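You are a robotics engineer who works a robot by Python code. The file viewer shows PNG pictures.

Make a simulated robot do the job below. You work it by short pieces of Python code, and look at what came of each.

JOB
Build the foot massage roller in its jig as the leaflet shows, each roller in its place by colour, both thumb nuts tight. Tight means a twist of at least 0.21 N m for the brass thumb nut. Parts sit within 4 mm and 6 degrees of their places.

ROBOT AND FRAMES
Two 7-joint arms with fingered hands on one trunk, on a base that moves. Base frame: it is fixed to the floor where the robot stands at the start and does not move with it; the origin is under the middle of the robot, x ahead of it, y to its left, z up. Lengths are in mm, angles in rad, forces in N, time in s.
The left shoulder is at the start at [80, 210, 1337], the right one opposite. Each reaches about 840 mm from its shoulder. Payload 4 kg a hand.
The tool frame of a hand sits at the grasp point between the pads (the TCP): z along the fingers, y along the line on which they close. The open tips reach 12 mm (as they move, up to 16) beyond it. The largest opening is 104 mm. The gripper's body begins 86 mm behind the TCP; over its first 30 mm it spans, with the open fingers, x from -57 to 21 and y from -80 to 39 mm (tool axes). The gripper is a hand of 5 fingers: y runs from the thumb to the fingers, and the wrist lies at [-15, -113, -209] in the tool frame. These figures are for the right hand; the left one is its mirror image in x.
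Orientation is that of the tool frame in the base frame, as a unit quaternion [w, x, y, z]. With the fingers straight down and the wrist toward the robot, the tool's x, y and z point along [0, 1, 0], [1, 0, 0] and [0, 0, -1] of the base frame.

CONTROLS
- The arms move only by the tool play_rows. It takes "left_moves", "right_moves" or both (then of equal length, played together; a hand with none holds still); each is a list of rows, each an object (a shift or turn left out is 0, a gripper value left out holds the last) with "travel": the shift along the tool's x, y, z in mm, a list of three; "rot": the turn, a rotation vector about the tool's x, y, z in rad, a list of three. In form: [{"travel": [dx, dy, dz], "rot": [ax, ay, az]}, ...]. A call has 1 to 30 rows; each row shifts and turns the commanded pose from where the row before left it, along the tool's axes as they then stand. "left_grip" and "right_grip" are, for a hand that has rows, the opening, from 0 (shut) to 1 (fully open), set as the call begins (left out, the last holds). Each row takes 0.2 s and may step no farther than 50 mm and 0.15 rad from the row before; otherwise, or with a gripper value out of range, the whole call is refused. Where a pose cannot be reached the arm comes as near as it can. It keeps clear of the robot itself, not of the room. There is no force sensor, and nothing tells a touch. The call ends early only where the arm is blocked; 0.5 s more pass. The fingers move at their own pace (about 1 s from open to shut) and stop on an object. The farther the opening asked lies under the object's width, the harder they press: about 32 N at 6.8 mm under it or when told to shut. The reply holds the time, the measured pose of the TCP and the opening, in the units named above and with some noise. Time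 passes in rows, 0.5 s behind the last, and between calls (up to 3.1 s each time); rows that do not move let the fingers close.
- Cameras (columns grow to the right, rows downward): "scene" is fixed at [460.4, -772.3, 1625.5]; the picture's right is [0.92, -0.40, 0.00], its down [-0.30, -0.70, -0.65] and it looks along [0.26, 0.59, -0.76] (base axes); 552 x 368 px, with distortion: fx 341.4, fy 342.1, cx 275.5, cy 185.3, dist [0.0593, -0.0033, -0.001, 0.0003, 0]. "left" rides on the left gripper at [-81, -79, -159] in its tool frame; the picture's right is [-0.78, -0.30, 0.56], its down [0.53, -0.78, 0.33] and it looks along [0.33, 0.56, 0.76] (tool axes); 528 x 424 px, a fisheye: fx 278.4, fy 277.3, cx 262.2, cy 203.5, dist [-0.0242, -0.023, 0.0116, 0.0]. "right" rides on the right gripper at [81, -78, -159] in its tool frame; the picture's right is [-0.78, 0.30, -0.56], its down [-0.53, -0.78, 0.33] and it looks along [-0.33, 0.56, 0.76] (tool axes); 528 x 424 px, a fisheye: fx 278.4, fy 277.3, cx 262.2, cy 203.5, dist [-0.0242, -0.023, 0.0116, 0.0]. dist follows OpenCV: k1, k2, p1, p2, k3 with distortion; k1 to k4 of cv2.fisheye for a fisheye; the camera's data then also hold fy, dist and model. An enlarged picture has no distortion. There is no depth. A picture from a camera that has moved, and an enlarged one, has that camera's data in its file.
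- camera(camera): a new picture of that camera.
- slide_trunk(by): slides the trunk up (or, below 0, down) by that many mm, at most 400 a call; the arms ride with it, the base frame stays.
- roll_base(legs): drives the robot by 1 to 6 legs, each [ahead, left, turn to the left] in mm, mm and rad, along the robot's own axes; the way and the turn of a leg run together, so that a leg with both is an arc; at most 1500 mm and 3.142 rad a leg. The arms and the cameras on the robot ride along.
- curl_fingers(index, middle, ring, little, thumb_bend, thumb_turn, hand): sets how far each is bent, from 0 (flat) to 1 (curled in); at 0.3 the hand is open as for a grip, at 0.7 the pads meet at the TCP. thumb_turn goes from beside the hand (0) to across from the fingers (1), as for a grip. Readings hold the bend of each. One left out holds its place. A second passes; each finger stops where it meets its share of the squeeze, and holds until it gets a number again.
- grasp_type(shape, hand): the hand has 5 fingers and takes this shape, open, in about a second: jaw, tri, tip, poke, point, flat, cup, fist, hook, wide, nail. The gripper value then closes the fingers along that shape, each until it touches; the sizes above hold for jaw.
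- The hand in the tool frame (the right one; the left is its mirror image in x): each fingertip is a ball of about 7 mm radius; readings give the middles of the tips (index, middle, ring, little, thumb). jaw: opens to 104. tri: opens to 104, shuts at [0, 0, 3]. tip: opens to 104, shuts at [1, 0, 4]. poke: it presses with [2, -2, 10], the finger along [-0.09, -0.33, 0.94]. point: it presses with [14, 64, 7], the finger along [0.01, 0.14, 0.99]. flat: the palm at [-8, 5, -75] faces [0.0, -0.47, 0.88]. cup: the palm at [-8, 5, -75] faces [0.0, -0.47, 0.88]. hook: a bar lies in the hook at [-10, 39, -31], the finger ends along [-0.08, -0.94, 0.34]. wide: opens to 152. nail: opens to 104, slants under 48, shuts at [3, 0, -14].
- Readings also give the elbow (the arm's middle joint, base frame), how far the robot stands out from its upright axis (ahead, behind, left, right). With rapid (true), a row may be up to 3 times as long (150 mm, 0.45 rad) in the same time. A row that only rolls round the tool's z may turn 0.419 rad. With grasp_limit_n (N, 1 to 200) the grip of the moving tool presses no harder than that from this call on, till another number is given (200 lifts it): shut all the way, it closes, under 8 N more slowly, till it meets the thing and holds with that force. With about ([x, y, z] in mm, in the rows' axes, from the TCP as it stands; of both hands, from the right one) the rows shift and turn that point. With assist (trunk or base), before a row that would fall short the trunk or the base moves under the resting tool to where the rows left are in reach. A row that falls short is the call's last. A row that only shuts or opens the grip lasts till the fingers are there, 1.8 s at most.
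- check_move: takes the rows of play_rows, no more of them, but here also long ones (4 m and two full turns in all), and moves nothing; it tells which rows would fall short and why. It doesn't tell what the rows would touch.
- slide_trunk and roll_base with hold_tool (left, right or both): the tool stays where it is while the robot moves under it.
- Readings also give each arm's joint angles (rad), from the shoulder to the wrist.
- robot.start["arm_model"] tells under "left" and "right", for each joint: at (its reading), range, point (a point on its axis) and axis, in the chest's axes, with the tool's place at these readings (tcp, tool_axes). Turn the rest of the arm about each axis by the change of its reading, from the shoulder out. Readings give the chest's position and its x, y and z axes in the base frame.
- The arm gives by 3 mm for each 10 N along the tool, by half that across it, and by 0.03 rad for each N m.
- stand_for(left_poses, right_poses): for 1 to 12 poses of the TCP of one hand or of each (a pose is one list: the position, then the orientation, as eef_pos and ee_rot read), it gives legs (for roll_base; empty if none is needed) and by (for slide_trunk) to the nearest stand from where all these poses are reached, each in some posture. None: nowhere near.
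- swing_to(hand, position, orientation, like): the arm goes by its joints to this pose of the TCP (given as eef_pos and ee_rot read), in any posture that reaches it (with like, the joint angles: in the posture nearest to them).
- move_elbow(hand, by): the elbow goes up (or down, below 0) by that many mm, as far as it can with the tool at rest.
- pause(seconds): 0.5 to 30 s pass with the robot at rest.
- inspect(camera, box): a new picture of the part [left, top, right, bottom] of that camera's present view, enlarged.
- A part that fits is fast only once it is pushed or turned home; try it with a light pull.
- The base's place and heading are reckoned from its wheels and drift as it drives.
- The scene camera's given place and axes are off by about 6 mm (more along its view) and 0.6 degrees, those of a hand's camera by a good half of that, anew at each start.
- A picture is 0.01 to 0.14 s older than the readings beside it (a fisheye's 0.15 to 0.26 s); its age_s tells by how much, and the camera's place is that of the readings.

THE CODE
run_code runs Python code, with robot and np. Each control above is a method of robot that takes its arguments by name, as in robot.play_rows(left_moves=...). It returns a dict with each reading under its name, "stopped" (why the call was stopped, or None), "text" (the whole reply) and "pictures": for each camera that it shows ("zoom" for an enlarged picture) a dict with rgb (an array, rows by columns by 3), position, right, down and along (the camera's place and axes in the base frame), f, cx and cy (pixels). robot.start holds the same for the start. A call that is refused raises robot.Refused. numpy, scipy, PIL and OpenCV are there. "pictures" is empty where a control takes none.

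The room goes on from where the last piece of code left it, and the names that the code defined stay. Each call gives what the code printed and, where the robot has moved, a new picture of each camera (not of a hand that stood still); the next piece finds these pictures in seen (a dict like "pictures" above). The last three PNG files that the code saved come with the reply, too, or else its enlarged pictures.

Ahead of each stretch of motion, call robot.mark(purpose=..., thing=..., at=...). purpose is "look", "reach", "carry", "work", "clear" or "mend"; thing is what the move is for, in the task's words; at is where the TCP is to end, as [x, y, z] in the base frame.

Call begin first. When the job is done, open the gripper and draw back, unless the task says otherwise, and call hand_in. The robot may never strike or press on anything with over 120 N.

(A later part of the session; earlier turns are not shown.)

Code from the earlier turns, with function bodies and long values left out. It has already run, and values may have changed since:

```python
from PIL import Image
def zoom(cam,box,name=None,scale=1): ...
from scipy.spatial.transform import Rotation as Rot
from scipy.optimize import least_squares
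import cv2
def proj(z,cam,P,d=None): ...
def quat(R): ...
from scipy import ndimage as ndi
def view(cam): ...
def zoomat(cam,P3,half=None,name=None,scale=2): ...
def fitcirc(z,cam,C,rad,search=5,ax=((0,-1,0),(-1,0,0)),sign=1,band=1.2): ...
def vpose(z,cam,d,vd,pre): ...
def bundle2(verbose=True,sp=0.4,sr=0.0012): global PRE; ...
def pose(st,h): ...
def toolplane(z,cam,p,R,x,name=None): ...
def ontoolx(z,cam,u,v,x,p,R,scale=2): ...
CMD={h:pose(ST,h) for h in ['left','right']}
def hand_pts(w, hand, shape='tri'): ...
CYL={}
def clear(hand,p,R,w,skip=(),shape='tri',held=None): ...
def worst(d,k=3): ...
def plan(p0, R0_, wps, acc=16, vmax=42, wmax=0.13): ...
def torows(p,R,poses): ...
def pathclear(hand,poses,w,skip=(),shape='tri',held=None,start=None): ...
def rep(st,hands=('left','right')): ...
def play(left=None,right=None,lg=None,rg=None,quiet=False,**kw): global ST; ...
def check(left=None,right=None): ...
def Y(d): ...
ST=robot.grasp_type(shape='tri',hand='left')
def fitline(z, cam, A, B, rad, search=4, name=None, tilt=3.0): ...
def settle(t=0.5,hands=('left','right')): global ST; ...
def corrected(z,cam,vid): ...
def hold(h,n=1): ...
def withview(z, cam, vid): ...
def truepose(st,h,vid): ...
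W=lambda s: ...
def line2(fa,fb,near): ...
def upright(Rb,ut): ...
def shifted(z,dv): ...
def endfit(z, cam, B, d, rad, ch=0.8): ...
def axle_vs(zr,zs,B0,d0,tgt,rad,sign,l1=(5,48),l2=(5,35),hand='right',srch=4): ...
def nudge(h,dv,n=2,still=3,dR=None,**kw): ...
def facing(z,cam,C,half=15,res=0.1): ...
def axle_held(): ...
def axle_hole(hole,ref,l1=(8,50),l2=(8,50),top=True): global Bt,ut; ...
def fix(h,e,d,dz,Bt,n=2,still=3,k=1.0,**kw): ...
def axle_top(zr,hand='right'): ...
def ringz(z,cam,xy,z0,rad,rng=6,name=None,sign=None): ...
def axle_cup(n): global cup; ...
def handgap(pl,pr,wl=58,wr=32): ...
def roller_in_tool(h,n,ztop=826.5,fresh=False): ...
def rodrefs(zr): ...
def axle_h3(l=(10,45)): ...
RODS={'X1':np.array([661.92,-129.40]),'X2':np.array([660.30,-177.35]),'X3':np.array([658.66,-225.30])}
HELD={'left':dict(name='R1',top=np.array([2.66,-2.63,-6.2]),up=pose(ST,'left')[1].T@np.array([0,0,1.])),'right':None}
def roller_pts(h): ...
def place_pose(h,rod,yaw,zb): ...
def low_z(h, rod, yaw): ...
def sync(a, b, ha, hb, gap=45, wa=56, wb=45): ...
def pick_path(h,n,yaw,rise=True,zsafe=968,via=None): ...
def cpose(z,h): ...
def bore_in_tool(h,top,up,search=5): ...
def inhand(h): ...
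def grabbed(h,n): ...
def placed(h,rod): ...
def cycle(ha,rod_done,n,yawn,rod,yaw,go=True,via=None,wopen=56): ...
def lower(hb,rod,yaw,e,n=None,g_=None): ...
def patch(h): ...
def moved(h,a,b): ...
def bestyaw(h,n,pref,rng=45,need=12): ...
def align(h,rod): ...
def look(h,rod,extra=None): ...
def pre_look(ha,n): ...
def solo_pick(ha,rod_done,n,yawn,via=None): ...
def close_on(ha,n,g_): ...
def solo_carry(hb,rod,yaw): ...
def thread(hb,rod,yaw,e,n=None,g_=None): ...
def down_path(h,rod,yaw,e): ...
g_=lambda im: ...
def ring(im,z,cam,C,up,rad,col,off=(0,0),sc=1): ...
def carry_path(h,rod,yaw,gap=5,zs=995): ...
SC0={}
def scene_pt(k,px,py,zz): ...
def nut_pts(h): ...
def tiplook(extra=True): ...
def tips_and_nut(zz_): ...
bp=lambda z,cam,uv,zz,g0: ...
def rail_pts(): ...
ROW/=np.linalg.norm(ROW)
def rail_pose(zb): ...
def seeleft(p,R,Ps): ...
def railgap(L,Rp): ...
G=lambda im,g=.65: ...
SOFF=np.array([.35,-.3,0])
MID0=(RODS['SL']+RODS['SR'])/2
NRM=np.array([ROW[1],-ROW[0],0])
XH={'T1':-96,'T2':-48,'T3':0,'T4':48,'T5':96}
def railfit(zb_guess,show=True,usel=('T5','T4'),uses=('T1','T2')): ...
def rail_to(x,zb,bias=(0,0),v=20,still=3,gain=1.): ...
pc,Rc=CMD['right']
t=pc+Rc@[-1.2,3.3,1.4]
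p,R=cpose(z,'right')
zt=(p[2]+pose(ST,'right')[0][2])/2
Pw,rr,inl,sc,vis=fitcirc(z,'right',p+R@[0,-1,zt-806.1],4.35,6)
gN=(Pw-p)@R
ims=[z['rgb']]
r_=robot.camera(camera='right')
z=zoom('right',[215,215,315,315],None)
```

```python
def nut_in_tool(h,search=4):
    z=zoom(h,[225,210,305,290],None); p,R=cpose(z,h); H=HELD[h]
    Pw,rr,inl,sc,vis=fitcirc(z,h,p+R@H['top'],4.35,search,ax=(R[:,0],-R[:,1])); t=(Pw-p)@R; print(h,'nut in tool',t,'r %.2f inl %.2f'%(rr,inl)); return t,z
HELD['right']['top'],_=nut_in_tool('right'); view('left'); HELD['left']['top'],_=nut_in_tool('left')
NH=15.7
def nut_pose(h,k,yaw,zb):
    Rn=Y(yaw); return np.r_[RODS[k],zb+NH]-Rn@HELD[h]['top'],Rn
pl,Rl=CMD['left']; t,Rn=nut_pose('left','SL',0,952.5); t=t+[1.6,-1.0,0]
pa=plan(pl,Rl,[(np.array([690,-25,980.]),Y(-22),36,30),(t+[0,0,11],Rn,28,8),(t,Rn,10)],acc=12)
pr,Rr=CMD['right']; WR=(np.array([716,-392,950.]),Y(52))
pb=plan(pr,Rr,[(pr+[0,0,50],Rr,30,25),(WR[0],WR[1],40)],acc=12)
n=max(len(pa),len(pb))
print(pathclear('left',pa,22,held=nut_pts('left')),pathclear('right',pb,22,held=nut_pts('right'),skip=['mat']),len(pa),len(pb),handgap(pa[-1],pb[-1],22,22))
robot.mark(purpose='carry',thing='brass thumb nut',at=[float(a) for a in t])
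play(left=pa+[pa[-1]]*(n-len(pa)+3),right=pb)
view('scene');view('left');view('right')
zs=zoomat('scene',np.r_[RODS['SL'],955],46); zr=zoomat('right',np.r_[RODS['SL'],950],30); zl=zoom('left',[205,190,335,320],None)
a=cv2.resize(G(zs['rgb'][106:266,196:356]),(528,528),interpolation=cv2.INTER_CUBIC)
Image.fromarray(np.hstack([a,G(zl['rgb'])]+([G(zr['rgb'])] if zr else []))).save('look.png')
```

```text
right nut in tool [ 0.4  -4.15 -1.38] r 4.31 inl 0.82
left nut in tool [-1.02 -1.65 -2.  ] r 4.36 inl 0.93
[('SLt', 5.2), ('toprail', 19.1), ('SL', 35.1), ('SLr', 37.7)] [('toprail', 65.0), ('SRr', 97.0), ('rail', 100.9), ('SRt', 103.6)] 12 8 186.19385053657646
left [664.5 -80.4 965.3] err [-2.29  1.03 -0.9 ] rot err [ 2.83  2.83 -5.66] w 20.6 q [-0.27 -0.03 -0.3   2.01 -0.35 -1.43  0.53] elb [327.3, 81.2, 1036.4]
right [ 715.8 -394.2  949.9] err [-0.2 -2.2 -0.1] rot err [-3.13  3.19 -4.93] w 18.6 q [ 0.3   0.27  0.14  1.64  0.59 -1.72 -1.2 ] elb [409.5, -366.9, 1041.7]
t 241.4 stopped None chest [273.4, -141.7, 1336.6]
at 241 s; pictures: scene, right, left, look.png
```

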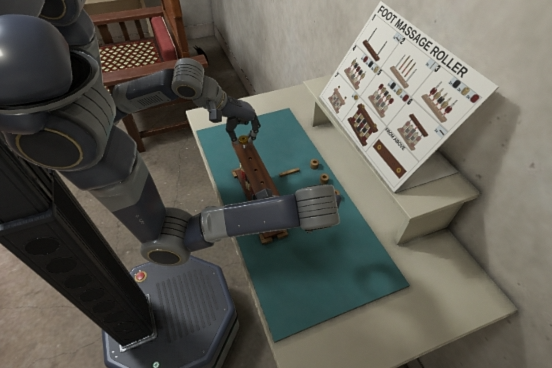

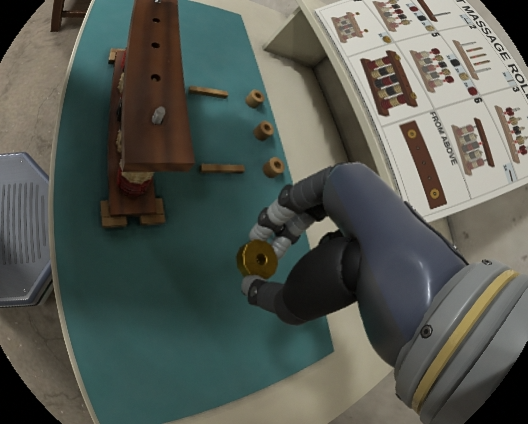

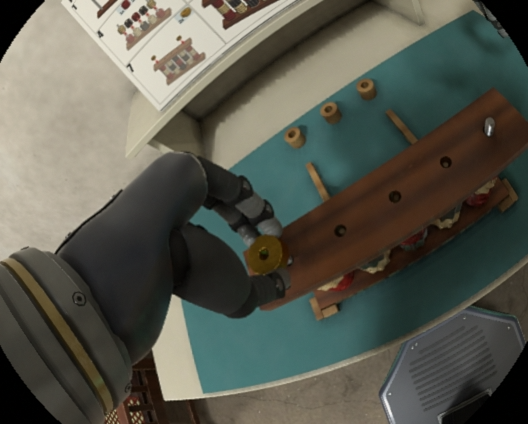

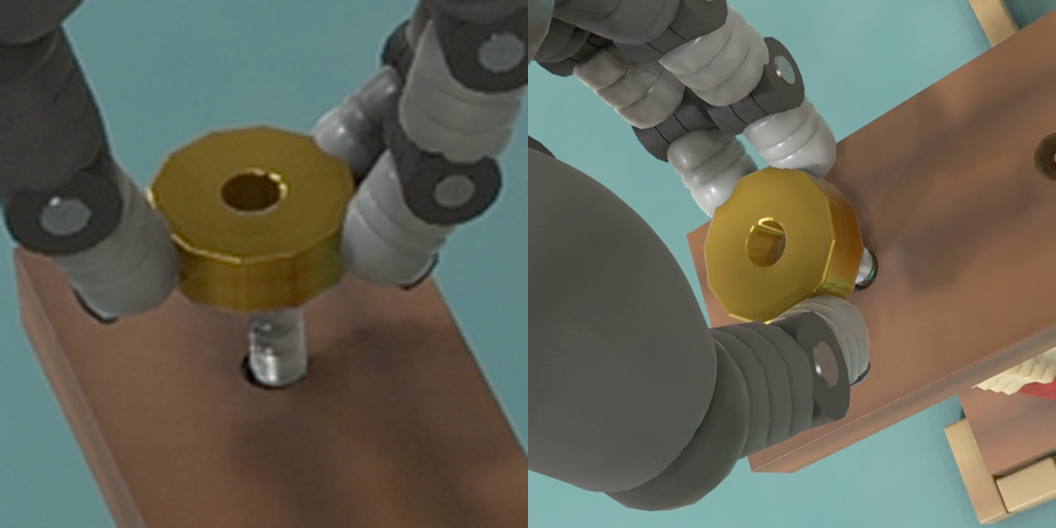

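```python
ZT=933.5
def holes_off(h,k,names):
    # offset of the hand camera's frame against the scene camera's, from holes both see; one picture of the hand camera
    zs=zoomat('scene',np.r_[RODS[k],945]+(-1 if k=='SL' else 1)*ROW*25,46)
    box={'left':[215,150,415,350],'right':[112,150,312,350]}[h]; zh=zoom(h,box,None); d=[]
    for n in names:
        C=np.r_[MID0,ZT]+XH[n]*ROW; a=fitcirc(zs,'scene',C,4.8,3); b=fitcirc(zh,h,C,4.8,6); print('  ',n,'scene',a[0][:2]-C[:2],'%.2f %.2f'%a[1:3],h,b[0][:2]-C[:2],'%.2f %.2f'%b[1:3])
        if abs(a[1]-4.8)<.25 and abs(b[1]-4.8)<.25 and min(a[2],b[2])>.5: d.append(b[0]-a[0])
    return zs,zh,d
def polyfit_nut(views,C0,up0=np.array([0,0,1.]),Rv=14.95):
    # views: (z,cam,offset); fits centre, tilt and phase of the 12-sided top face
    grads=[]
    for z,cam,off in views:
        im=np.log(z['rgb'].astype(float)+12); gx=ndi.gaussian_filter(im,(1,1,0),order=(0,1,0)); gy=ndi.gaussian_filter(im,(1,1,0),order=(1,0,0)); grads.append((gx,gy))
    def model(x,dz=0):
        R=Rot.from_rotvec([x[3],x[4],0]).as_matrix(); a=x[5]+np.arange(13)*np.pi/6; V=np.c_[Rv*np.cos(a),Rv*np.sin(a),0*a+dz]
        return np.array([V[i]+(V[i+1]-V[i])*s for i in range(12) for s in (.15,.32,.5,.68,.85)])@R.T+x[:3],np.array([V[i+1]-V[i] for i in range(12) for s in range(5)])@R.T
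    def score(x):
        pts,tg=model(x); tot=0
        for (z,cam,off),(gx,gy) in zip(views,grads):
            uv=proj(z,cam,pts+off); t=proj(z,cam,pts+off+tg*.05)-uv; t/=np.linalg.norm(t,axis=1)[:,None]
            g=np.stack([ndi.map_coordinates(gx[...,c],uv.T[::-1],order=1)*t[:,1]-ndi.map_coordinates(gy[...,c],uv.T[::-1],order=1)*t[:,0] for c in range(3)],1)
            tot+=np.sqrt(np.linalg.norm(g,axis=1)).mean()
        return -tot
    from scipy.optimize import minimize
    best=None
    for ph in np.arange(0,30,5):
        x0=np.r_[C0,0,0,np.radians(ph)]; s=minimize(score,x0,method='Nelder-Mead',options={'initial_simplex':x0+np.vstack([np.zeros(6),np.diag([.2,.2,.2,.03,.03,.05])]),'xatol':.002,'fatol':1e-5,'maxiter':500})
        if best is None or s.fun<best.fun: best=s
    return best.x,model
def trinut(zs,zh,h,off,C):
    a=fitcirc(zs,'scene',C,4.35,5); b=fitcirc(zh,h,C+off,4.35,5); A=np.zeros((3,3)); B=np.zeros(3)
    for Pw,o in [(a[0],np.array(zs['position'])),(b[0]-off,np.array(zh['position'])-off)]:
        d=(Pw-o)/np.linalg.norm(Pw-o); M=np.eye(3)-np.outer(d,d); A+=M; B+=M@o
    print('  bore on plane: scene',a[0]-C,'%.2f %.2f'%a[1:3],'hand',b[0]-off-C,'%.2f %.2f'%b[1:3]); return np.linalg.solve(A,B)
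def shownut(views,x,model,name='look.png'):
    ims=[]
    for z,cam,off in views:
        uv0=proj(z,cam,x[:3]+off-[0,0,6]); r=int(np.linalg.norm(proj(z,cam,x[:3]+off-[0,0,6]+26*np.array(z['right']))-uv0)); x0,y0=max(0,int(uv0[0])-r),max(0,int(uv0[1])-r); sc=600/(2*r)
        crop=np.zeros((2*r,2*r,3),np.uint8); c_=z['rgb'][y0:y0+2*r,x0:x0+2*r]; crop[:c_.shape[0],:c_.shape[1]]=c_
        im=cv2.resize(G(crop),(600,600),interpolation=cv2.INTER_CUBIC)
        for dz,col in [(0,(0,255,255)),(-10,(255,0,255))]:
            for uv in proj(z,cam,model(x,dz)[0]+off): cv2.circle(im,(int(round((uv[0]-x0+.5)*sc-.5)),int(round((uv[1]-y0+.5)*sc-.5))),1,col,-1)
        ims.append(im)
    Image.fromarray(np.hstack(ims)).save(name)
zs,zh,d=holes_off('left','SL',['T4','T3']); print(d); off=d[0]
Cn=trinut(zs,zh,'left',off,np.r_[RODS['SL']+[-1,0],967.5]); print('nut top',Cn,'vs rod',Cn[:2]-RODS['SL']-SOFF[:2])
V=[(zs,'scene',np.zeros(3)),(zh,'left',off)]; x,model=polyfit_nut(V,Cn); print(x[:3],'tilt deg',np.degrees(x[3:])); shownut(V,x,model)
```

```text
T4 scene [0.07 0.22] 4.80 0.85 left [-0.12 -0.39] 4.84 1.00
   T3 scene [0.45 0.22] 4.82 0.93 left [ 0.15 -0.68] 4.83 1.00
[array([-0.19, -0.62,  0.  ]), array([-0.29, -0.9 ,  0.  ])]
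  bore on plane: scene [-0.22  0.92  0.  ] 4.18 0.86 hand [-0.01  1.26  0.  ] 4.28 0.99
nut top [662.53 -80.12 967.21] vs rod [-1.36  1.63]
[662.65 -79.95 966.46] tilt deg [-1.48  0.94 35.2 ]
at 241 s; pictures: look.png
```

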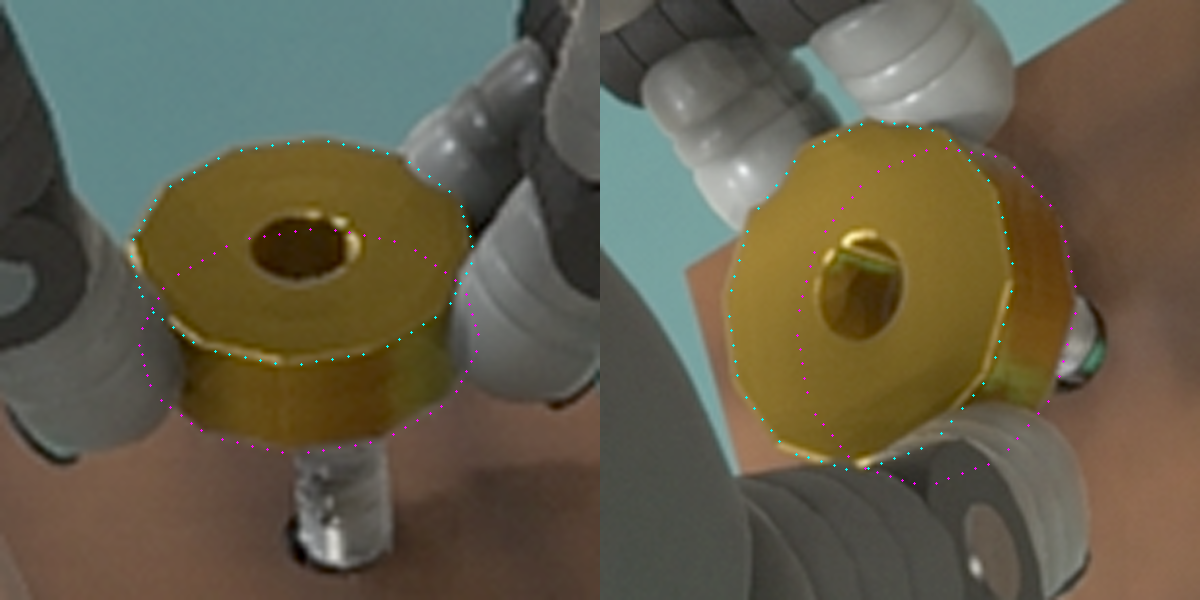

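```python
pc,Rc=CMD['left']; t=pc+[1.6,-1.3,0]
ps=[(t+[0,0,-dz],Rc) for dz in (1,2.5,4.2,6,7.5)]
robot.mark(purpose='carry',thing='brass thumb nut',at=[float(a) for a in ps[-1][0]])
play(left=ps+[ps[-1]]*2)
def nutstate(h,k,zg,names,name='look.png'):
    view('scene');view(h); zs,zh,d=holes_off(h,k,names); off=d[0]
    Cn=trinut(zs,zh,h,off,np.r_[RODS[k]+SOFF[:2],zg]); print('nut top',Cn,'vs rod',Cn[:2]-RODS[k]-SOFF[:2])
    V=[(zs,'scene',np.zeros(3)),(zh,h,off)]; x,model=polyfit_nut(V,Cn); print(x[:3],'tilt deg',np.degrees(x[3:])); shownut(V,x,model,name); return Cn,x
Cn,x=nutstate('left','SL',961,['T4','T3']); nut_in_tool('left');
```

```text
left [667.3 -84.6 959.3] err [-1.09 -1.87  0.6 ] rot err [ 1.41  4.24 -5.66] w 20.5 q [-0.28 -0.03 -0.31  1.98 -0.35 -1.41  0.54] elb [327.3, 81.2, 1036.4]
t 242.8 stopped None chest [273.4, -141.5, 1336.6]
   T4 scene [0.08 0.21] 4.81 0.83 left [-0.91 -1.37] 4.79 1.00
   T3 scene [0.43 0.2 ] 4.81 0.93 left [-0.57 -1.09] 4.78 1.00
  bore on plane: scene [ 0.17 -1.19  0.  ] 4.19 0.92 hand [ 0.63 -0.85  0.  ] 4.27 0.97
nut top [664.3  -82.71 960.96] vs rod [ 0.41 -0.96]
[664.81 -82.15 959.67] tilt deg [-0.34  1.46  1.79]
left nut in tool [-0.18 -1.5  -2.  ] r 4.36 inl 0.93
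at 243 s; pictures: scene, left, look.png
```

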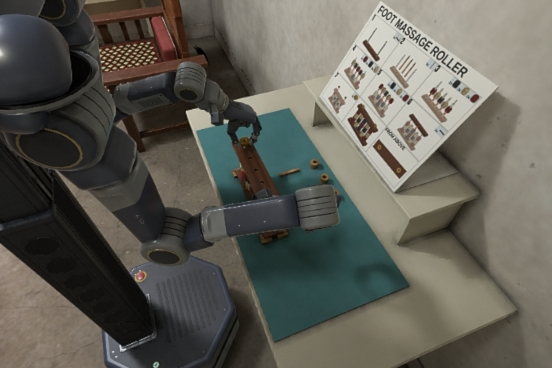

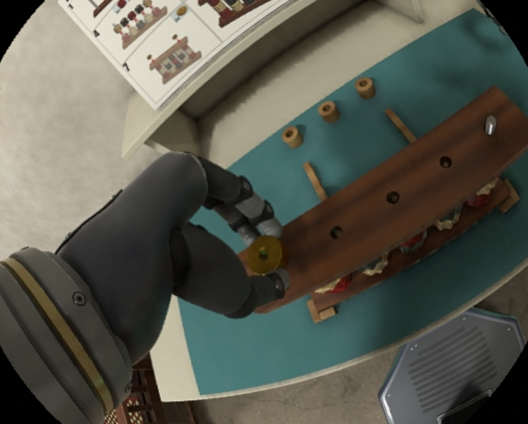

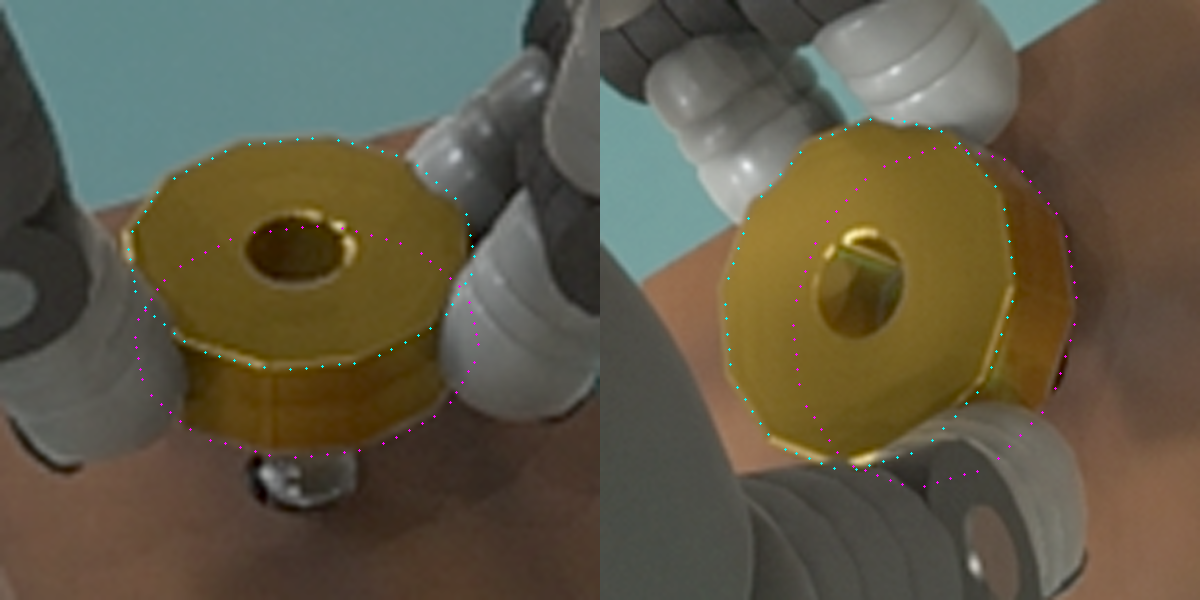

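```python
def yaw_of(R): return np.degrees(np.arctan2(R[1,1],R[0,1]))
AX={}; YAW={'left':0.}
def sweep(h,y0,y1,z0,z1,step,a0=None,ramp=True):
    # poses that turn the hand about the commanded axis AX[h]
    D=np.radians(abs(y1-y0)); n=int(np.ceil(D/step))+(1 if ramp else 0)
    w=np.ones(n)
    if ramp and n>2: w[0]=w[-1]=.5
    s=np.cumsum(w)/w.sum(); a0=AX[h] if a0 is None else a0
    out=[]
    for u in s:
        R=Y(y0+(y1-y0)*u); a=a0+(AX[h]-a0)*min(1,u*4); out.append((np.r_[a,z0+(z1-z0)*u]-R@np.r_[HELD[h]['top'][:2],0],R))
    return out
HELD['left']['top']=np.array([-0.5,-1.55,-2.0])
pc,Rc=CMD['left']; a0=(pc+Rc@HELD['left']['top'])[:2]; AX['left']=a0+[-0.4,0.8]; print(a0,pc)
ps=sweep('left',0,-150,pc[2]-1.5,pc[2]-2.5,0.2,a0)
print(pathclear('left',ps,22,skip=['SLt']),min(handgap(p_,CMD['right'],22,22) for p_ in ps)); check(left=ps)
robot.mark(purpose='work',thing='brass thumb nut',at=[float(a) for a in ps[-1][0]])
try:
    play(left=ps+[ps[-1]]); YAW['left']=-150; print(ST['text'])
except robot.Refused as ex: print('refused',ex)
```

```text
[666.84 -83.23] [668.39 -82.73 958.7 ]
[('toprail', 11.2), ('X1t', 22.5), ('SL', 29.1), ('SLr', 29.8)] 192.4589326249855
every row is in reach
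left fingertips at the last pose, as now bent (base frame): [[646.0, -83.0, 952.0], [652.0, -100.0, 952.0], [680.0, -103.0, 1021.0], [686.0, -113.0, 1027.0], [681.0, -73.0, 953.0]]
left [664.5 -80.3 956.7] err [-0.85  3.34  0.5 ] rot err [ 2.73  0.73 -0.03] w 20.0 q [ 0.23  0.68 -0.8   1.26  1.1  -2.02 -1.87] elb [521.5, 121.2, 1095.3]
t 246.5 stopped None chest [273.6, -139.9, 1337.6]
t: 246.5
left_eef_pos: [664.5, -80.3, 956.7]
left_ee_rot: [-0.001, 0.866, -0.5, -0.001]
left_grip_width: 20.0
left_shape: tri
left_bend: [0.65, 0.62, 1.0, 1.0, 0.6, 1.0]
left_fingertips: [[-9.1, 13.9, 4.5], [7.7, 17.5, 4.3], [25.3, -3.5, -65.4], [37.6, -4.8, -70.2], [-0.6, -20.2, 3.2]]
left_joint angles: [0.225, 0.684, -0.798, 1.258, 1.1, -2.016, -1.871]
left_elbow: [521.5, 121.2, 1095.3]
right_eef_pos: [715.3, -393.1, 951.7]
right_ee_rot: [-0.001, 0.328, 0.945, -0.002]
right_grip_width: 19.1
right_shape: tri
right_bend: [0.63, 0.66, 1.0, 1.0, 0.59, 1.0]
right_fingertips: [[8.3, 16.4, 4.4], [-8.4, 12.0, 3.7], [-24.9, -4.8, -66.2], [-36.3, -4.9, -71.5], [0.8, -20.5, 2.3]]
right_joint angles: [0.3, 0.272, 0.143, 1.641, 0.593, -1.719, -1.206]
right_elbow: [406.9, -366.0, 1045.2]
left joints allow a turn about the tool's z of: [1.571, -3.491]
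trunk travel left (down, up): [-712.0, 128.0]
robot x, y, heading: [272.8, -141.8, -0.009]
stands out: [560.0, 270.0, 336.0, 404.0]
chest position: [273.6, -139.9, 1337.6]
chest axes: [[1.0, -0.0071, -0.0024], [0.0071, 1.0, -0.0007], [0.0024, 0.0007, 1.0]]
at 246 s; pictures: scene, left
```

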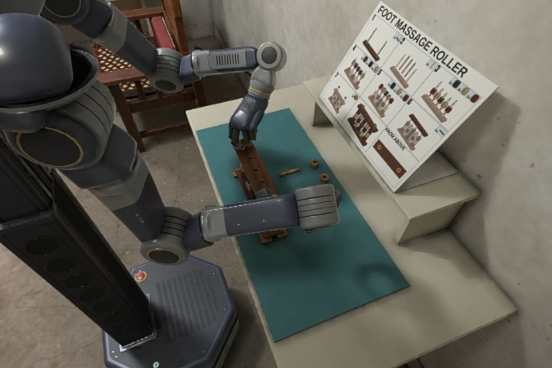

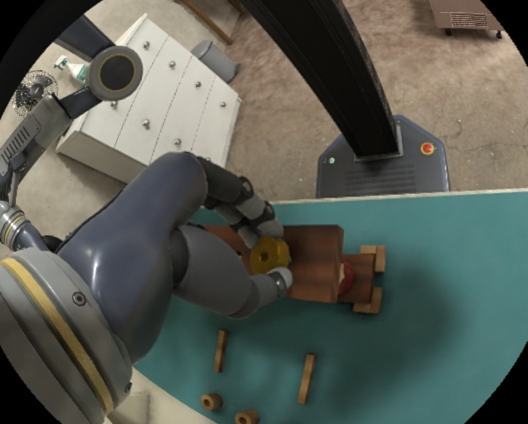

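```python
view('scene');view('left'); zs=zoomat('scene',np.r_[RODS['SL'],945]-ROW*25,46); zh=zoom('left',[225,200,345,320],None)
t_,_=nut_in_tool('left')
uv=proj(zs,'scene',np.r_[RODS['SL'],950]); x0,y0=int(uv[0])-75,int(uv[1])-85
a=cv2.resize(G(zs['rgb'][y0:y0+150,x0:x0+150]),None,fx=4,fy=4,interpolation=cv2.INTER_CUBIC)
ring(a,zs,'scene',np.r_[RODS['SL']+SOFF[:2],958.5],np.array([0,0,1.]),4.3,(0,255,255),(x0,y0),4); ring(a,zs,'scene',np.r_[RODS['SL']+SOFF[:2],948.5],np.array([0,0,1.]),14.8,(255,0,255),(x0,y0),4); ring(a,zs,'scene',np.r_[RODS['SL']+SOFF[:2],933.5],np.array([0,0,1.]),4.8,(255,255,0),(x0,y0),4)
Image.fromarray(np.hstack([a,cv2.resize(G(zh['rgb']),(600,600))])).save('look.png')
```

```text
left nut in tool [ 0.38 -3.19 -2.  ] r 4.03 inl 0.51
at 246 s; pictures: look.png
```

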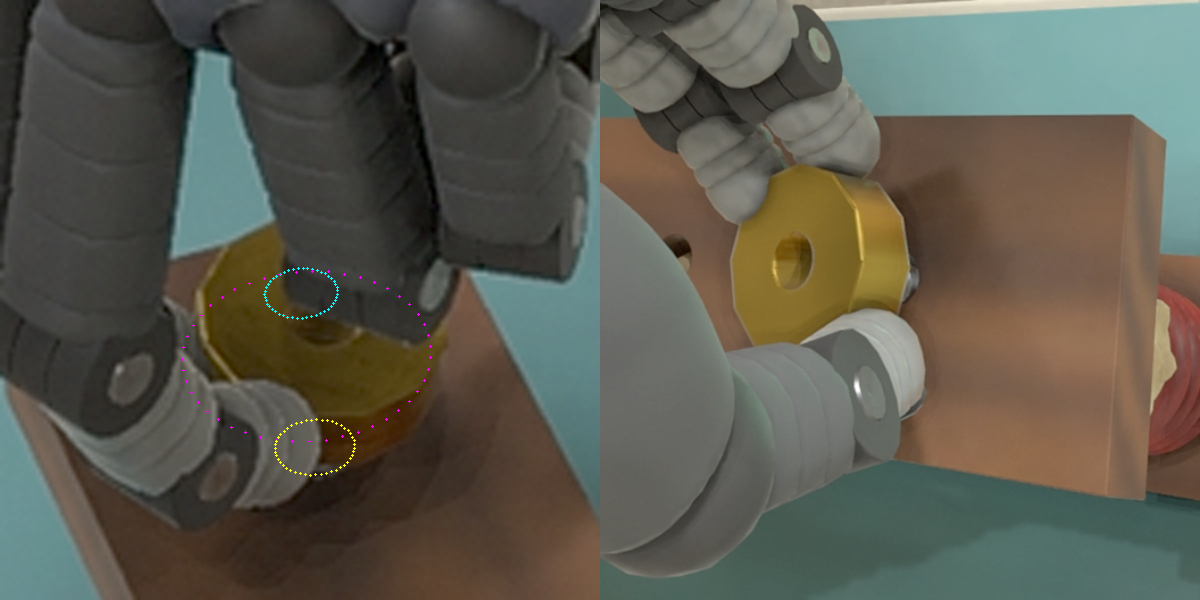

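```python
p,R=cpose(zh,'left'); cv=lambda x_,y_:np.array([(x_-600+.5)/600*528-.5,(y_+.5)/600*528-.5])
top=[cv(*q) for q in [(805,165),(835,172),(855,203),(861,250),(851,297)]]; top2=[cv(*q) for q in [(752,343),(734,309),(730,268),(739,224),(767,186)]]
bot=[cv(*q) for q in [(878,183),(903,215),(907,262),(900,302)]]
def vert(x,i,dz=0,r=15.):
    a=x[5]+i*np.pi/6; return x[:3]+Rot.from_rotvec([x[3],x[4],0]).as_matrix()@np.array([r*np.cos(a),r*np.sin(a),dz])
best=None
for sg in (1,-1):
  for ph in np.arange(0,6.28,.5):
    f=lambda x:np.r_[np.concatenate([proj(zh,'left',vert(x,sg*i))-u for i,u in list(zip(range(5),top))+list(zip(range(7,12),top2))]+[proj(zh,'left',vert(x,sg*i,-9.3))-u for i,u in zip(range(1,5),bot)]),proj(zh,'left',x[:3])-cv(793,260)]
    s=least_squares(f,np.r_[p+R@HELD['left']['top'],0,0,ph])
    if best is None or s.cost<best.cost: best=s
x=best.x; up=Rot.from_rotvec([x[3],x[4],0]).as_matrix()[:,2]
print(np.sqrt(np.mean(best.fun**2)),'centre',x[:3],'tool',(x[:3]-p)@R,'up',up,'up tool',up@R,'bottom',x[:3]-15.7*up,'tcp',p)
for nm,uv in [('rod base',cv(912,275))]: print(nm,bp(zh,'left',uv,933.5,RODS['SL']))
for nm,uv in [('corner',cv(1132,115)),('corner',cv(1110,496))]: q=bp(zh,'left',uv,933.5,RODS['SL']); print(nm,q,(np.r_[q-RODS['SL'],0])@NRM,(np.r_[q-RODS['SL'],0])@ROW)
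a=cv2.resize(G(zs['rgb'][y0:y0+150,x0:x0+150]),None,fx=4,fy=4,interpolation=cv2.INTER_CUBIC)
for dz,r_,col in [(0,4.3,(0,255,255)),(0,14.8,(0,255,255)),(-10,14.8,(255,0,255))]: ring(a,zs,'scene',x[:3]+up*dz,up,r_,col,(x0,y0),4)
Image.fromarray(a).save('look.png')
```

```text
2.690504297894014 centre [666.32 -81.72 954.17] tool [ 2.   -0.56  3.  ] up [-0.03 -0.21  0.98] up tool [ 0.17  0.13 -0.98] bottom [666.78 -78.36 938.84] tcp [664.84 -80.27 957.18]
rod base [665.13 -72.22]
corner [639.04 -36.18] -26.023299547682697 44.410234916531145
corner [694.84 -37.06] 29.769380753673047 45.43225487995192
at 246 s; pictures: look.png
```

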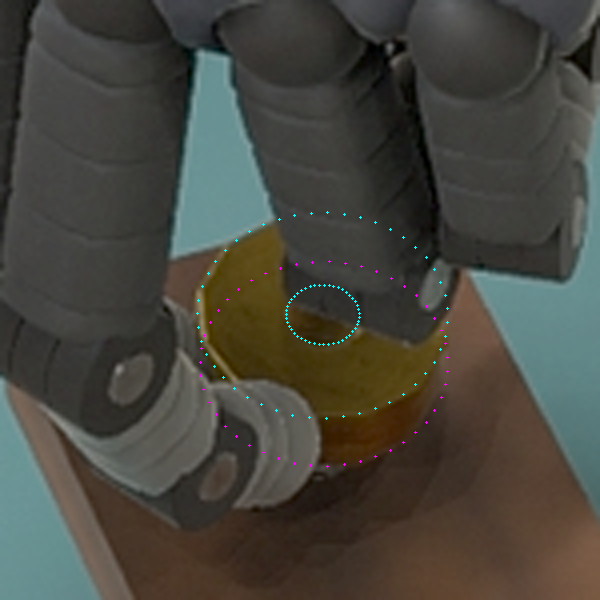

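```python
for n in ['T4','T3']:
    C=np.r_[MID0,ZT]+XH[n]*ROW; a=fitcirc(zs,'scene',C,4.8,7); print(n,a[0]-C,a[1:3])
view('right'); zr=zoom('right',[90,0,230,140],None)
zs0=SC0['SL2']
zs1=zoomat('scene',np.r_[RODS['SL'],945],46)
a=cv2.resize(np.hstack([G(zs0['rgb'][60:330,160:400]),G(zs1['rgb'][60:330,160:400])]),None,fx=2.5,fy=2.5,interpolation=cv2.INTER_CUBIC)
Image.fromarray(a).save('look.png')
zl=zoom('left',[200,170,400,370],None); Image.fromarray(np.hstack([cv2.resize(G(zl['rgb']),(800,800),interpolation=cv2.INTER_CUBIC),cv2.resize(G(zr['rgb']),(800,800),interpolation=cv2.INTER_CUBIC)])).save('look2.png')
```

```text
T4 [ 0.32 -0.73  0.  ] (np.float64(4.798990628368464), np.float64(0.875))
T3 [ 0.67 -0.73  0.  ] (np.float64(4.792093056454649), np.float64(0.8472222222222222))
at 246 s; pictures: look.png, look2.png
```

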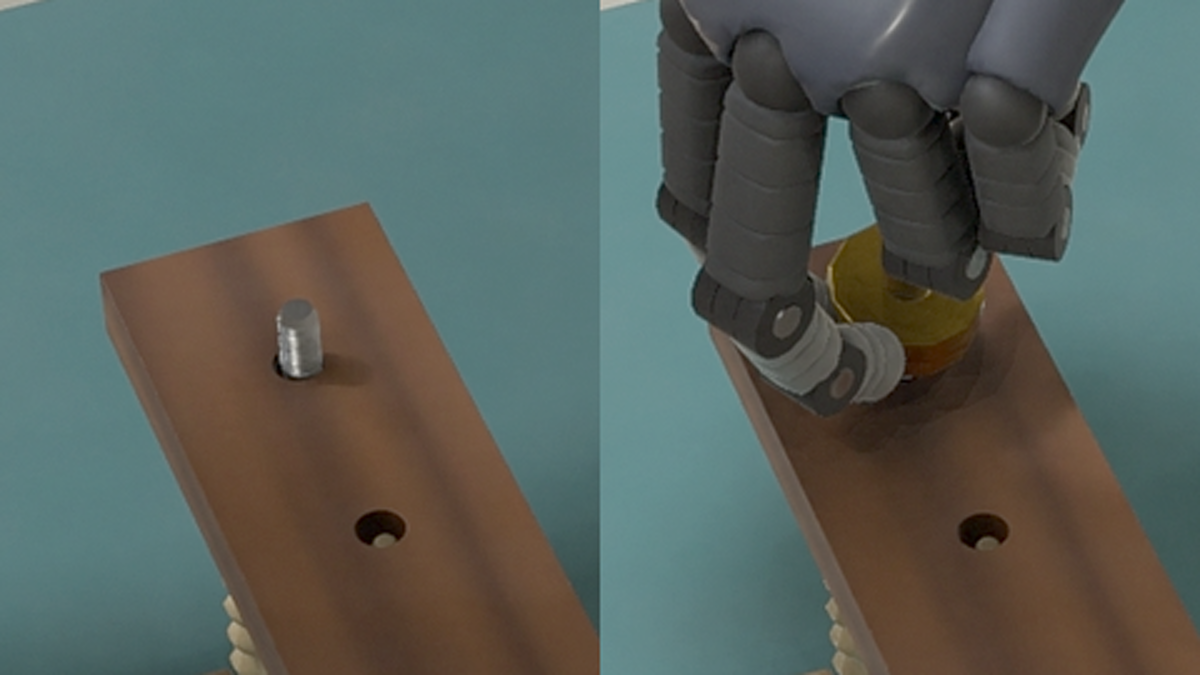

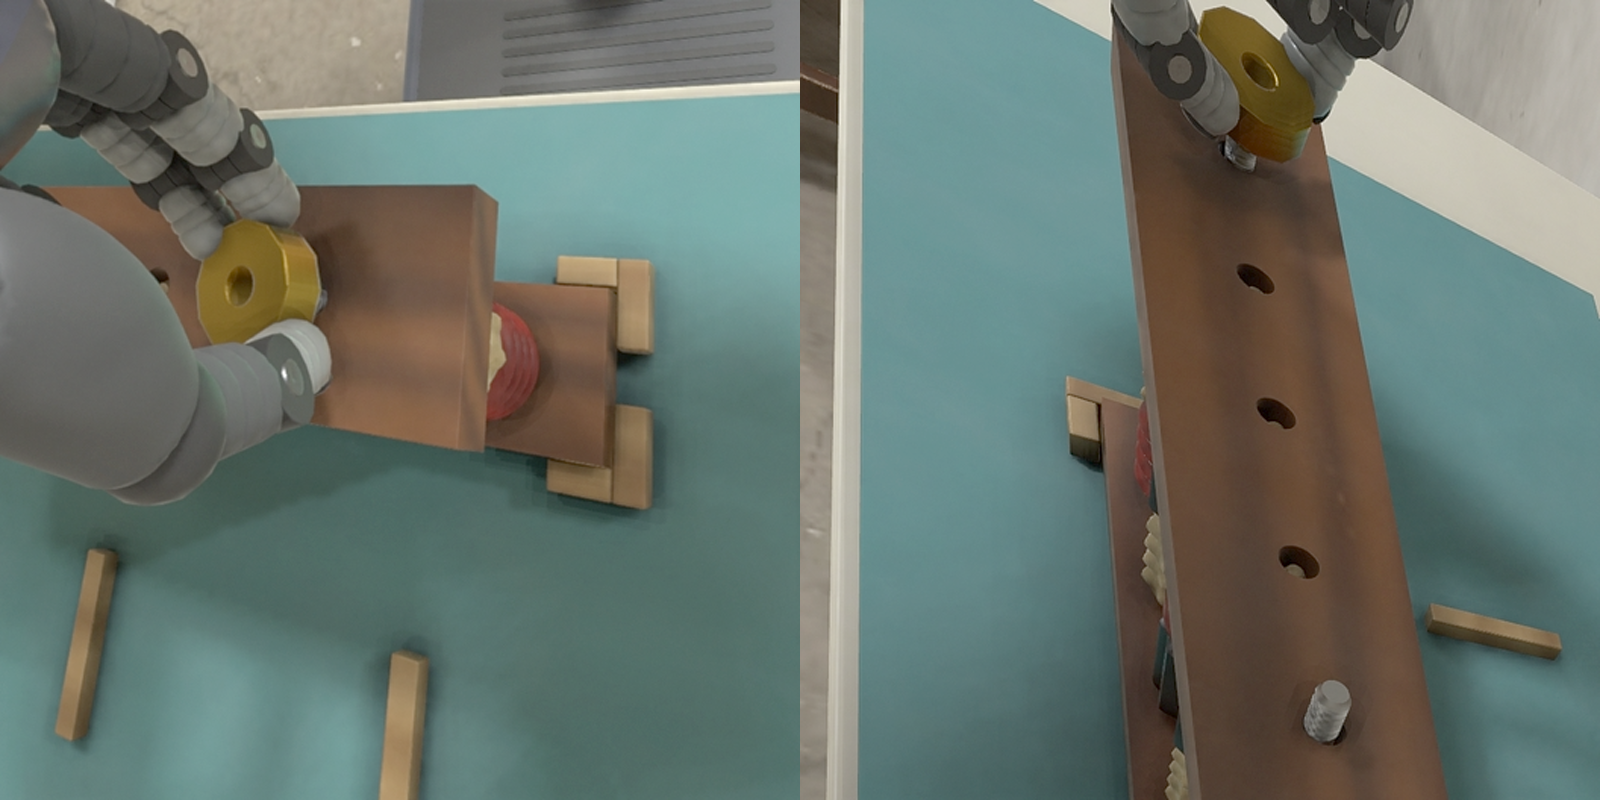

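```python
HS={n:fitcirc(zs,'scene',np.r_[MID0,ZT]+XH[n]*ROW,4.8,4)[0] for n in ['T4','T3']}
dR=[]
for n in ['T4','T3']:
    b=fitcirc(zr,'right',HS[n],4.8,6); print(n,b[0]-HS[n],b[1:3]); dR.append(b[0]-HS[n])
offR=dR[0]+(dR[0]-dR[1])*0.5
uvR=np.array([(1260-800+.5)/800*528-.5,(71+.5)/800*528-.5])
uvS=np.array([(906+.5)/2.5-.5-240+160,(284+.5)/2.5-.5+60])
uvL=np.array([(239+.5)/800*528-.5,(285+.5)/800*528-.5])
s=least_squares(lambda q:np.r_[(proj(zs1,'scene',q)-uvS)/2,(proj(zr,'right',q+offR)-uvR)/2],[665,-85,959]); print('scene+right',s.x,s.fun)
# rail corners in the scene (earlier picture) and in the left camera
for px in [(101,273),(369,203)]:
    q=bp(zs0,'scene',np.array([(px[0]+.5)/2.5-.5+160,(px[1]+.5)/2.5-.5+60]),933.5,RODS['SL']); print('scene corner',q)
for px in [(475,185),(459,448)]:
    print('left corner',bp(zl,'left',(np.array(px)+.5)/800*528-.5,933.5,RODS['SL']))
pl_,Rl_=cpose(zl,'left'); print('tcp by camera',pl_,'nut',bp(zl,'left',uvL,pl_[2]+2,RODS['SL']),'cmd',CMD['left'][0])
```

```text
T4 [ 1.55 -0.96  0.  ] (np.float64(4.78455540104711), np.float64(0.8472222222222222))
T3 [ 1.61 -0.96  0.  ] (np.float64(4.77716399410814), np.float64(0.8611111111111112))
scene+right [665.01 -86.51 958.2 ] [ 0.26 -0.09 -0.22  0.01]
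scene corner [636.82 -41.94]
scene corner [692.29 -43.73]
left corner [639.07 -36.19]
left corner [694.62 -37.23]
tcp by camera [664.84 -80.27 957.18] nut [667.39 -78.67] cmd [665.35 -83.64 956.2 ]
at 246 s; pictures: none, as the robot has not moved
```

```python
pc,Rc=CMD['left']
ps=[(pc+np.array(d),Rc) for d in ([-.3,1.5,0],[-.6,3,0],[-.9,4.3,-.3],[-.9,4.3,-1.5],[-.9,4.3,-3])]
robot.mark(purpose='mend',thing='brass thumb nut',at=[float(a) for a in ps[-1][0]])
play(left=ps+[ps[-1]]*2)
RB=[120,0,190,70]
def three(zt=956,k='SL',h='left'):
    view('scene');view('left');view('right')
    zs=zoomat('scene',np.r_[RODS[k],945],46); zo=zoom('right' if h=='left' else 'left',RB,None); zh=zoom(h,[225,200,345,320] if h=='left' else [183,200,303,320],None)
    uv=proj(zs,'scene',np.r_[RODS[k],950]); x0,y0=int(uv[0])-66,int(uv[1])-70
    a=cv2.resize(G(zs['rgb'][y0:y0+132,x0:x0+132]),None,fx=4,fy=4,interpolation=cv2.INTER_CUBIC)
    for dz,r_,col in [(0,4.3,(0,255,255)),(-10,14.8,(255,0,255))]: ring(a,zs,'scene',np.r_[RODS[k]+SOFF[:2],zt+dz],np.array([0,0,1.]),r_,col,(x0,y0),4)
    Image.fromarray(np.hstack([a,G(zh['rgb']),G(zo['rgb'])])).save('look.png'); return zs,zh,zo
Z3=three(955)
```

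```text
left [663.  -78.7 954.7] err [-1.45  0.64  1.5 ] rot err [ 4.47 -0.27  1.71] w 20.1 q [ 0.32  0.74 -0.97  1.26  1.22 -1.94 -1.84] elb [530.5, 144.3, 1105.8]
t 247.9 stopped None chest [273.9, -141.9, 1336.4]
at 248 s; pictures: scene, left, look.png
```

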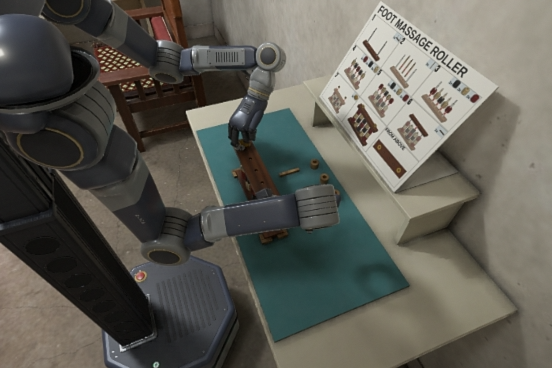

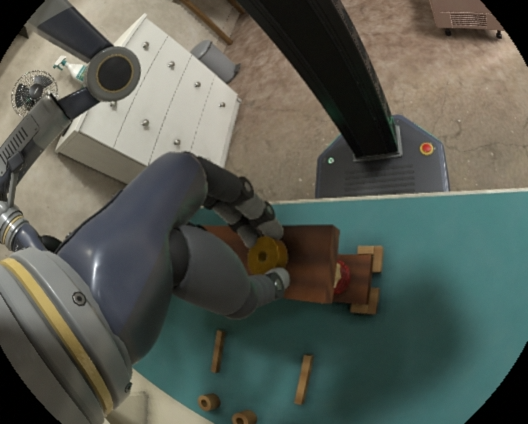

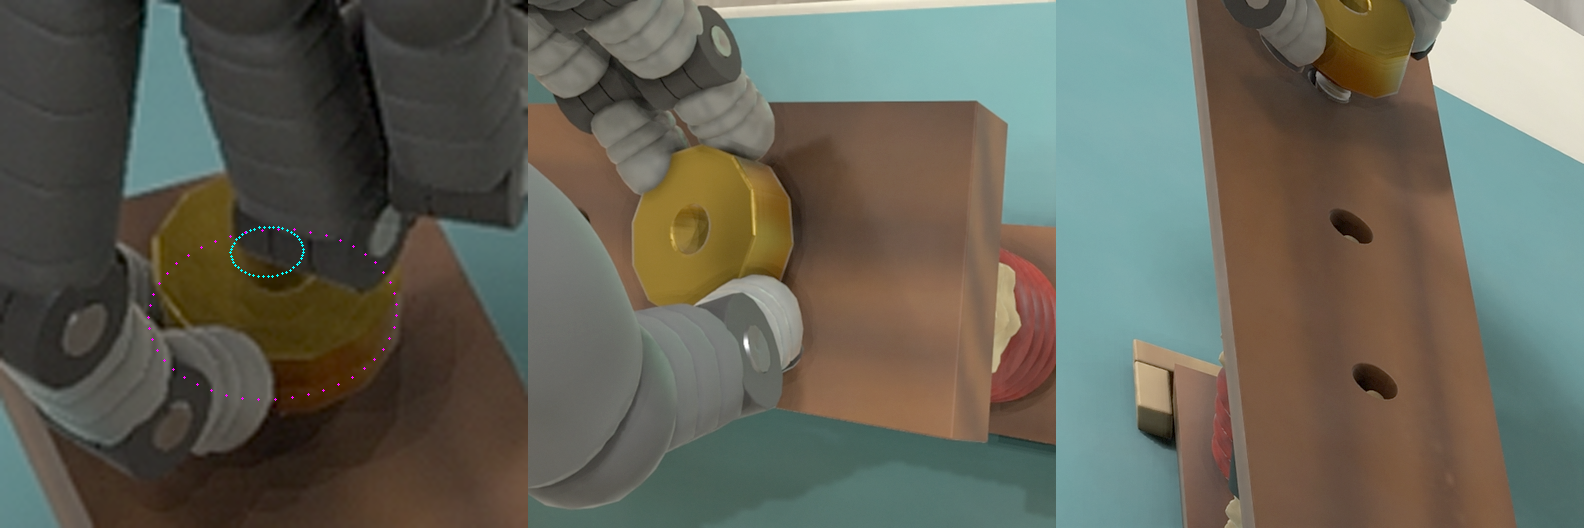

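```python
zs,zh,zo=Z3
CORN=[np.array([636.82,-41.94]),np.array([692.29,-43.73])]
HS={n:fitcirc(zs,'scene',np.r_[MID0,ZT]+XH[n]*ROW,4.8,4)[0] for n in ['T4']}; print(HS['T4']-np.r_[MID0,ZT]-48*ROW)
sh=HS['T4'][:2]-(MID0+48*ROW[:2]+[0.07,0.22])
dl=[bp(zh,'left',np.array(px,float)-[528,0],933.5,RODS['SL'])-c-sh for px,c in zip([(975,101),(955,438)],CORN)]; print(dl); offL=np.r_[np.mean(dl,0),0]
b=fitcirc(zo,'right',HS['T4'],4.8,6); offR=b[0]-HS['T4']; print('offR',offR,b[1:3])
p,R=cpose(zh,'left'); b=fitcirc(zh,'left',p+R@[-.5,-2,-2],4.3,4); print('tcp',p-offL,'nut',b[0]-offL,'tool',(b[0]-p)@R,b[1:3])
V=[(zh,'left',offL),(zs,'scene',np.zeros(3)),(zo,'right',offR)]
def polyfit2(views,x0,Rv=14.95,side=True,fixz=False):
    from scipy.optimize import minimize
    grads=[]
    for z,cam,off in views:
        im=z['rgb'].astype(float); yel=np.log(im[...,0]+im[...,1]+20)-np.log(2*im[...,2]+20); L=np.stack([yel,np.log(im[...,1]+12)],-1)
        grads.append((ndi.gaussian_filter(L,(1.2,1.2,0),order=(0,1,0)),ndi.gaussian_filter(L,(1.2,1.2,0),order=(1,0,0))))
    def model(x,dz=0):
        R=Rot.from_rotvec([x[3],x[4],0]).as_matrix(); a=x[5]+np.arange(13)*np.pi/6; V=np.c_[Rv*np.cos(a),Rv*np.sin(a),0*a+dz]
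        return np.array([V[i]+(V[i+1]-V[i])*s for i in range(12) for s in (.15,.32,.5,.68,.85)])@R.T+x[:3],np.array([V[i+1]-V[i] for i in range(12) for s in range(5)])@R.T
    def score(x):
        tot=0
        for dz in (-0.2,-9.8):
            pts,tg=model(x,dz)
            for (z,cam,off),(gx,gy) in zip(views,grads):
                uv=proj(z,cam,pts+off); t=proj(z,cam,pts+off+tg*.05)-uv; t/=np.linalg.norm(t,axis=1)[:,None]
                g=np.stack([ndi.map_coordinates(gx[...,c],uv.T[::-1],order=1)*t[:,1]-ndi.map_coordinates(gy[...,c],uv.T[::-1],order=1)*t[:,0] for c in range(2)],1)
                w=1 if dz>-1 else (np.c_[tg[:,1],-tg[:,0]]@(np.array(z['position'])-x[:3])[:2]>0)
                tot+=(np.sqrt(np.linalg.norm(g,axis=1))*w).mean()
        return -tot
    best=None
    for ph in np.arange(0,30,6):
      for x_ in np.atleast_2d(x0):
        xx=np.r_[x_[:5],np.radians(ph)]; s=minimize(score,xx,method='Nelder-Mead',options={'initial_simplex':xx+np.vstack([np.zeros(6),np.diag([.3,.3,.3,.04,.04,.05])]),'xatol':.003,'fatol':1e-5,'maxiter':500})
        if best is None or s.fun<best.fun: best=s
    return best.x,model
x,model=polyfit2(V,[np.r_[b[0]-offL,tx,0] for tx in (0,.08,.16)]); up=Rot.from_rotvec([x[3],x[4],0]).as_matrix()[:,2]
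print(x[:3],np.degrees(x[3:]),'bottom',x[:3]-NH*up,'rod',RODS['SL']+SOFF[:2]); shownut(V,x,model)
```

```text
[ 0.22 -0.64  0.  ]
[array([1.24, 6.68]), array([1.22, 7.84])]
offR [ 0.8  -0.29  0.  ] (np.float64(4.7766233553409325), np.float64(0.8055555555555556))
tcp [661.77 -85.14 953.26] nut [664.45 -84.88 955.27] tool [ 1.11 -2.45 -2.  ] (np.float64(3.842206787988785), np.float64(0.6111111111111112))
[664.31 -84.49 955.68] [ 9.83  1.2  -3.54] bottom [663.98 -81.81 940.21] rod [663.89 -81.75]
at 248 s; pictures: look.png
```

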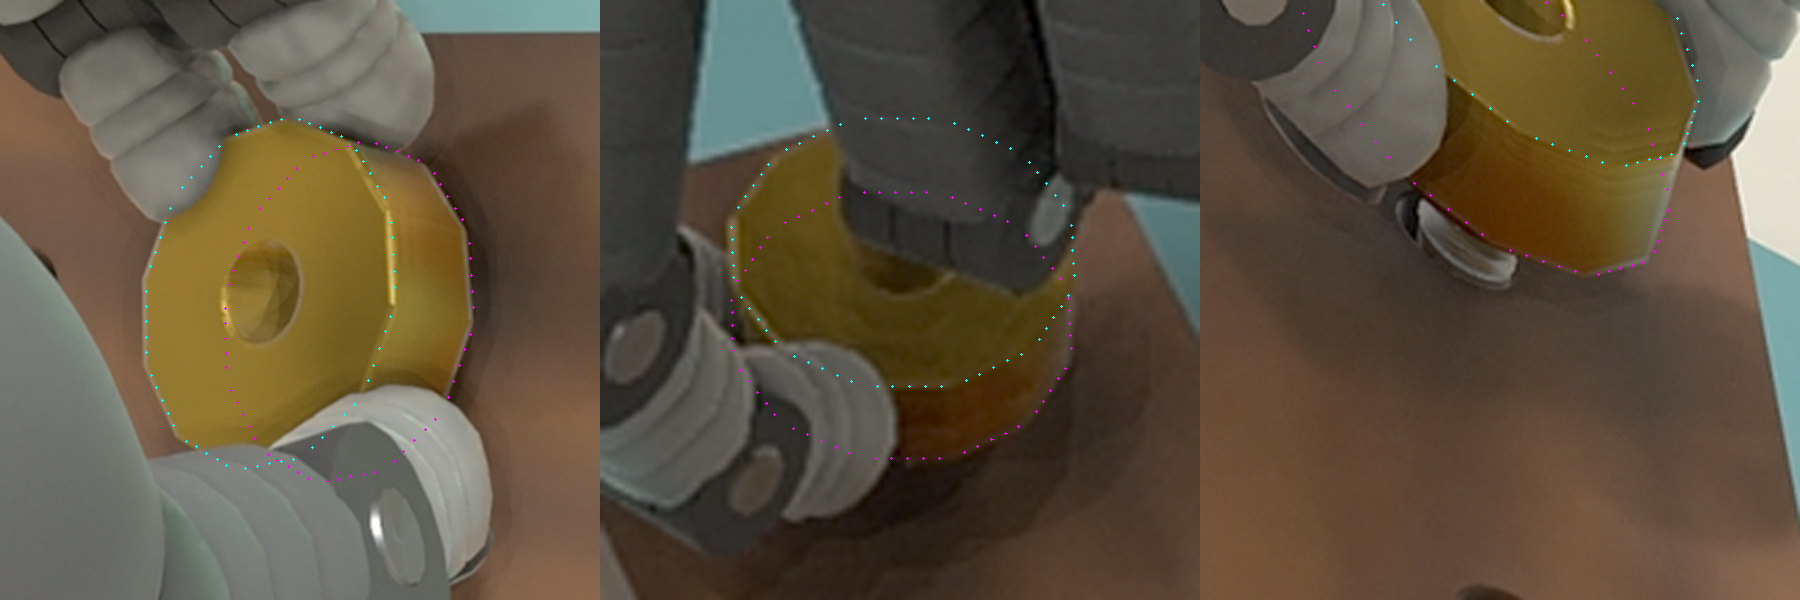

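```python
EM={'left':(-3.0-1.6j,0.96+2.58j)}
def err_at(h,y): e_=EM[h][0]+EM[h][1]*np.exp(1j*np.radians(y)); return np.array([e_.real,e_.imag])
NC=np.array([0.,-1.7,0]); RODT={'left':RODS['SL']+SOFF[:2],'right':RODS['SR']+SOFF[:2]}; ADJ={'left':np.zeros(2),'right':np.zeros(2)}
def at_yaw(h,y,z): R=Y(y); return np.r_[RODT[h]-err_at(h,y)+ADJ[h],z]-R@NC,R
def sweep(h,y1,z1,step,fade=4):
    pc,Rc=CMD[h]; y0=YAW[h]; d0=pc-at_yaw(h,y0,pc[2])[0]
    n=int(np.ceil(np.radians(abs(y1-y0))/step))+1; w=np.ones(n)
    if n>2: w[0]=w[-1]=.5
    out=[]
    for u in np.cumsum(w)/w.sum():
        p_,R=at_yaw(h,y0+(y1-y0)*u,pc[2]+(z1-pc[2])*u); out.append((p_+d0*max(0,1-u*fade),R))
    return out
print(CMD['left'][0],at_yaw('left',-150,953)[0])
ps=hold('left',2)+sweep('left',10,953.5,0.36); check(left=ps)
robot.mark(purpose='reach',thing='brass thumb nut',at=[float(a) for a in ps[-1][0]])
play(left=ps+[ps[-1]]*2,lg=50); YAW['left']=10
def nutfit(h,k,zg,names,other=True):
    view('scene');view(h); zs,zh,d=holes_off(h,k,names); off=d[0]
    V=[(zh,h,off),(zs,'scene',np.zeros(3))]
    if other:
        oh='right' if h=='left' else 'left'; view(oh); zo=zoom(oh,RB,None); C=np.r_[MID0,ZT]+XH[names[0]]*ROW; a=fitcirc(zs,'scene',C,4.8,3); b=fitcirc(zo,oh,C,4.8,7); V.append((zo,oh,b[0]-a[0]))
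    x,model=polyfit2(V,[np.r_[RODT[h],zg+dz,0,0] for dz in (-1.5,0,1.5)]); shownut(V,x,model)
    p,R=cpose(zh,h); print('nut top',x[:3],'off rod',x[:2]-RODT[h],'tilt/phase',np.degrees(x[3:]),'in tool',(x[:3]-(p-off))@R,'true-cmd',p-off-CMD[h][0]); return x,(x[:3]-(p-off))@R
Z3=three(955)
```

```text
[664.45 -79.34 953.2 ] [664.96 -78.29 953.  ]
every row is in reach
left fingertips at the last pose, as now bent (base frame): [[682.0, -89.0, 949.0], [681.0, -70.0, 949.0], [658.0, -58.0, 1018.0], [655.0, -47.0, 1024.0], [647.0, -86.0, 950.0]]
left [666.5 -83.  951.6] err [-1.57 -0.44 -1.9 ] rot err [ 0.    0.   -0.38] w 50.3 q [ 0.99 -0.29 -1.45  1.94 -0.62 -1.33  0.53] elb [288.9, 6.9, 1047.0]
t 252.5 stopped None chest [273.3, -142.0, 1337.3]
at 252 s; pictures: scene, left, look.png
```

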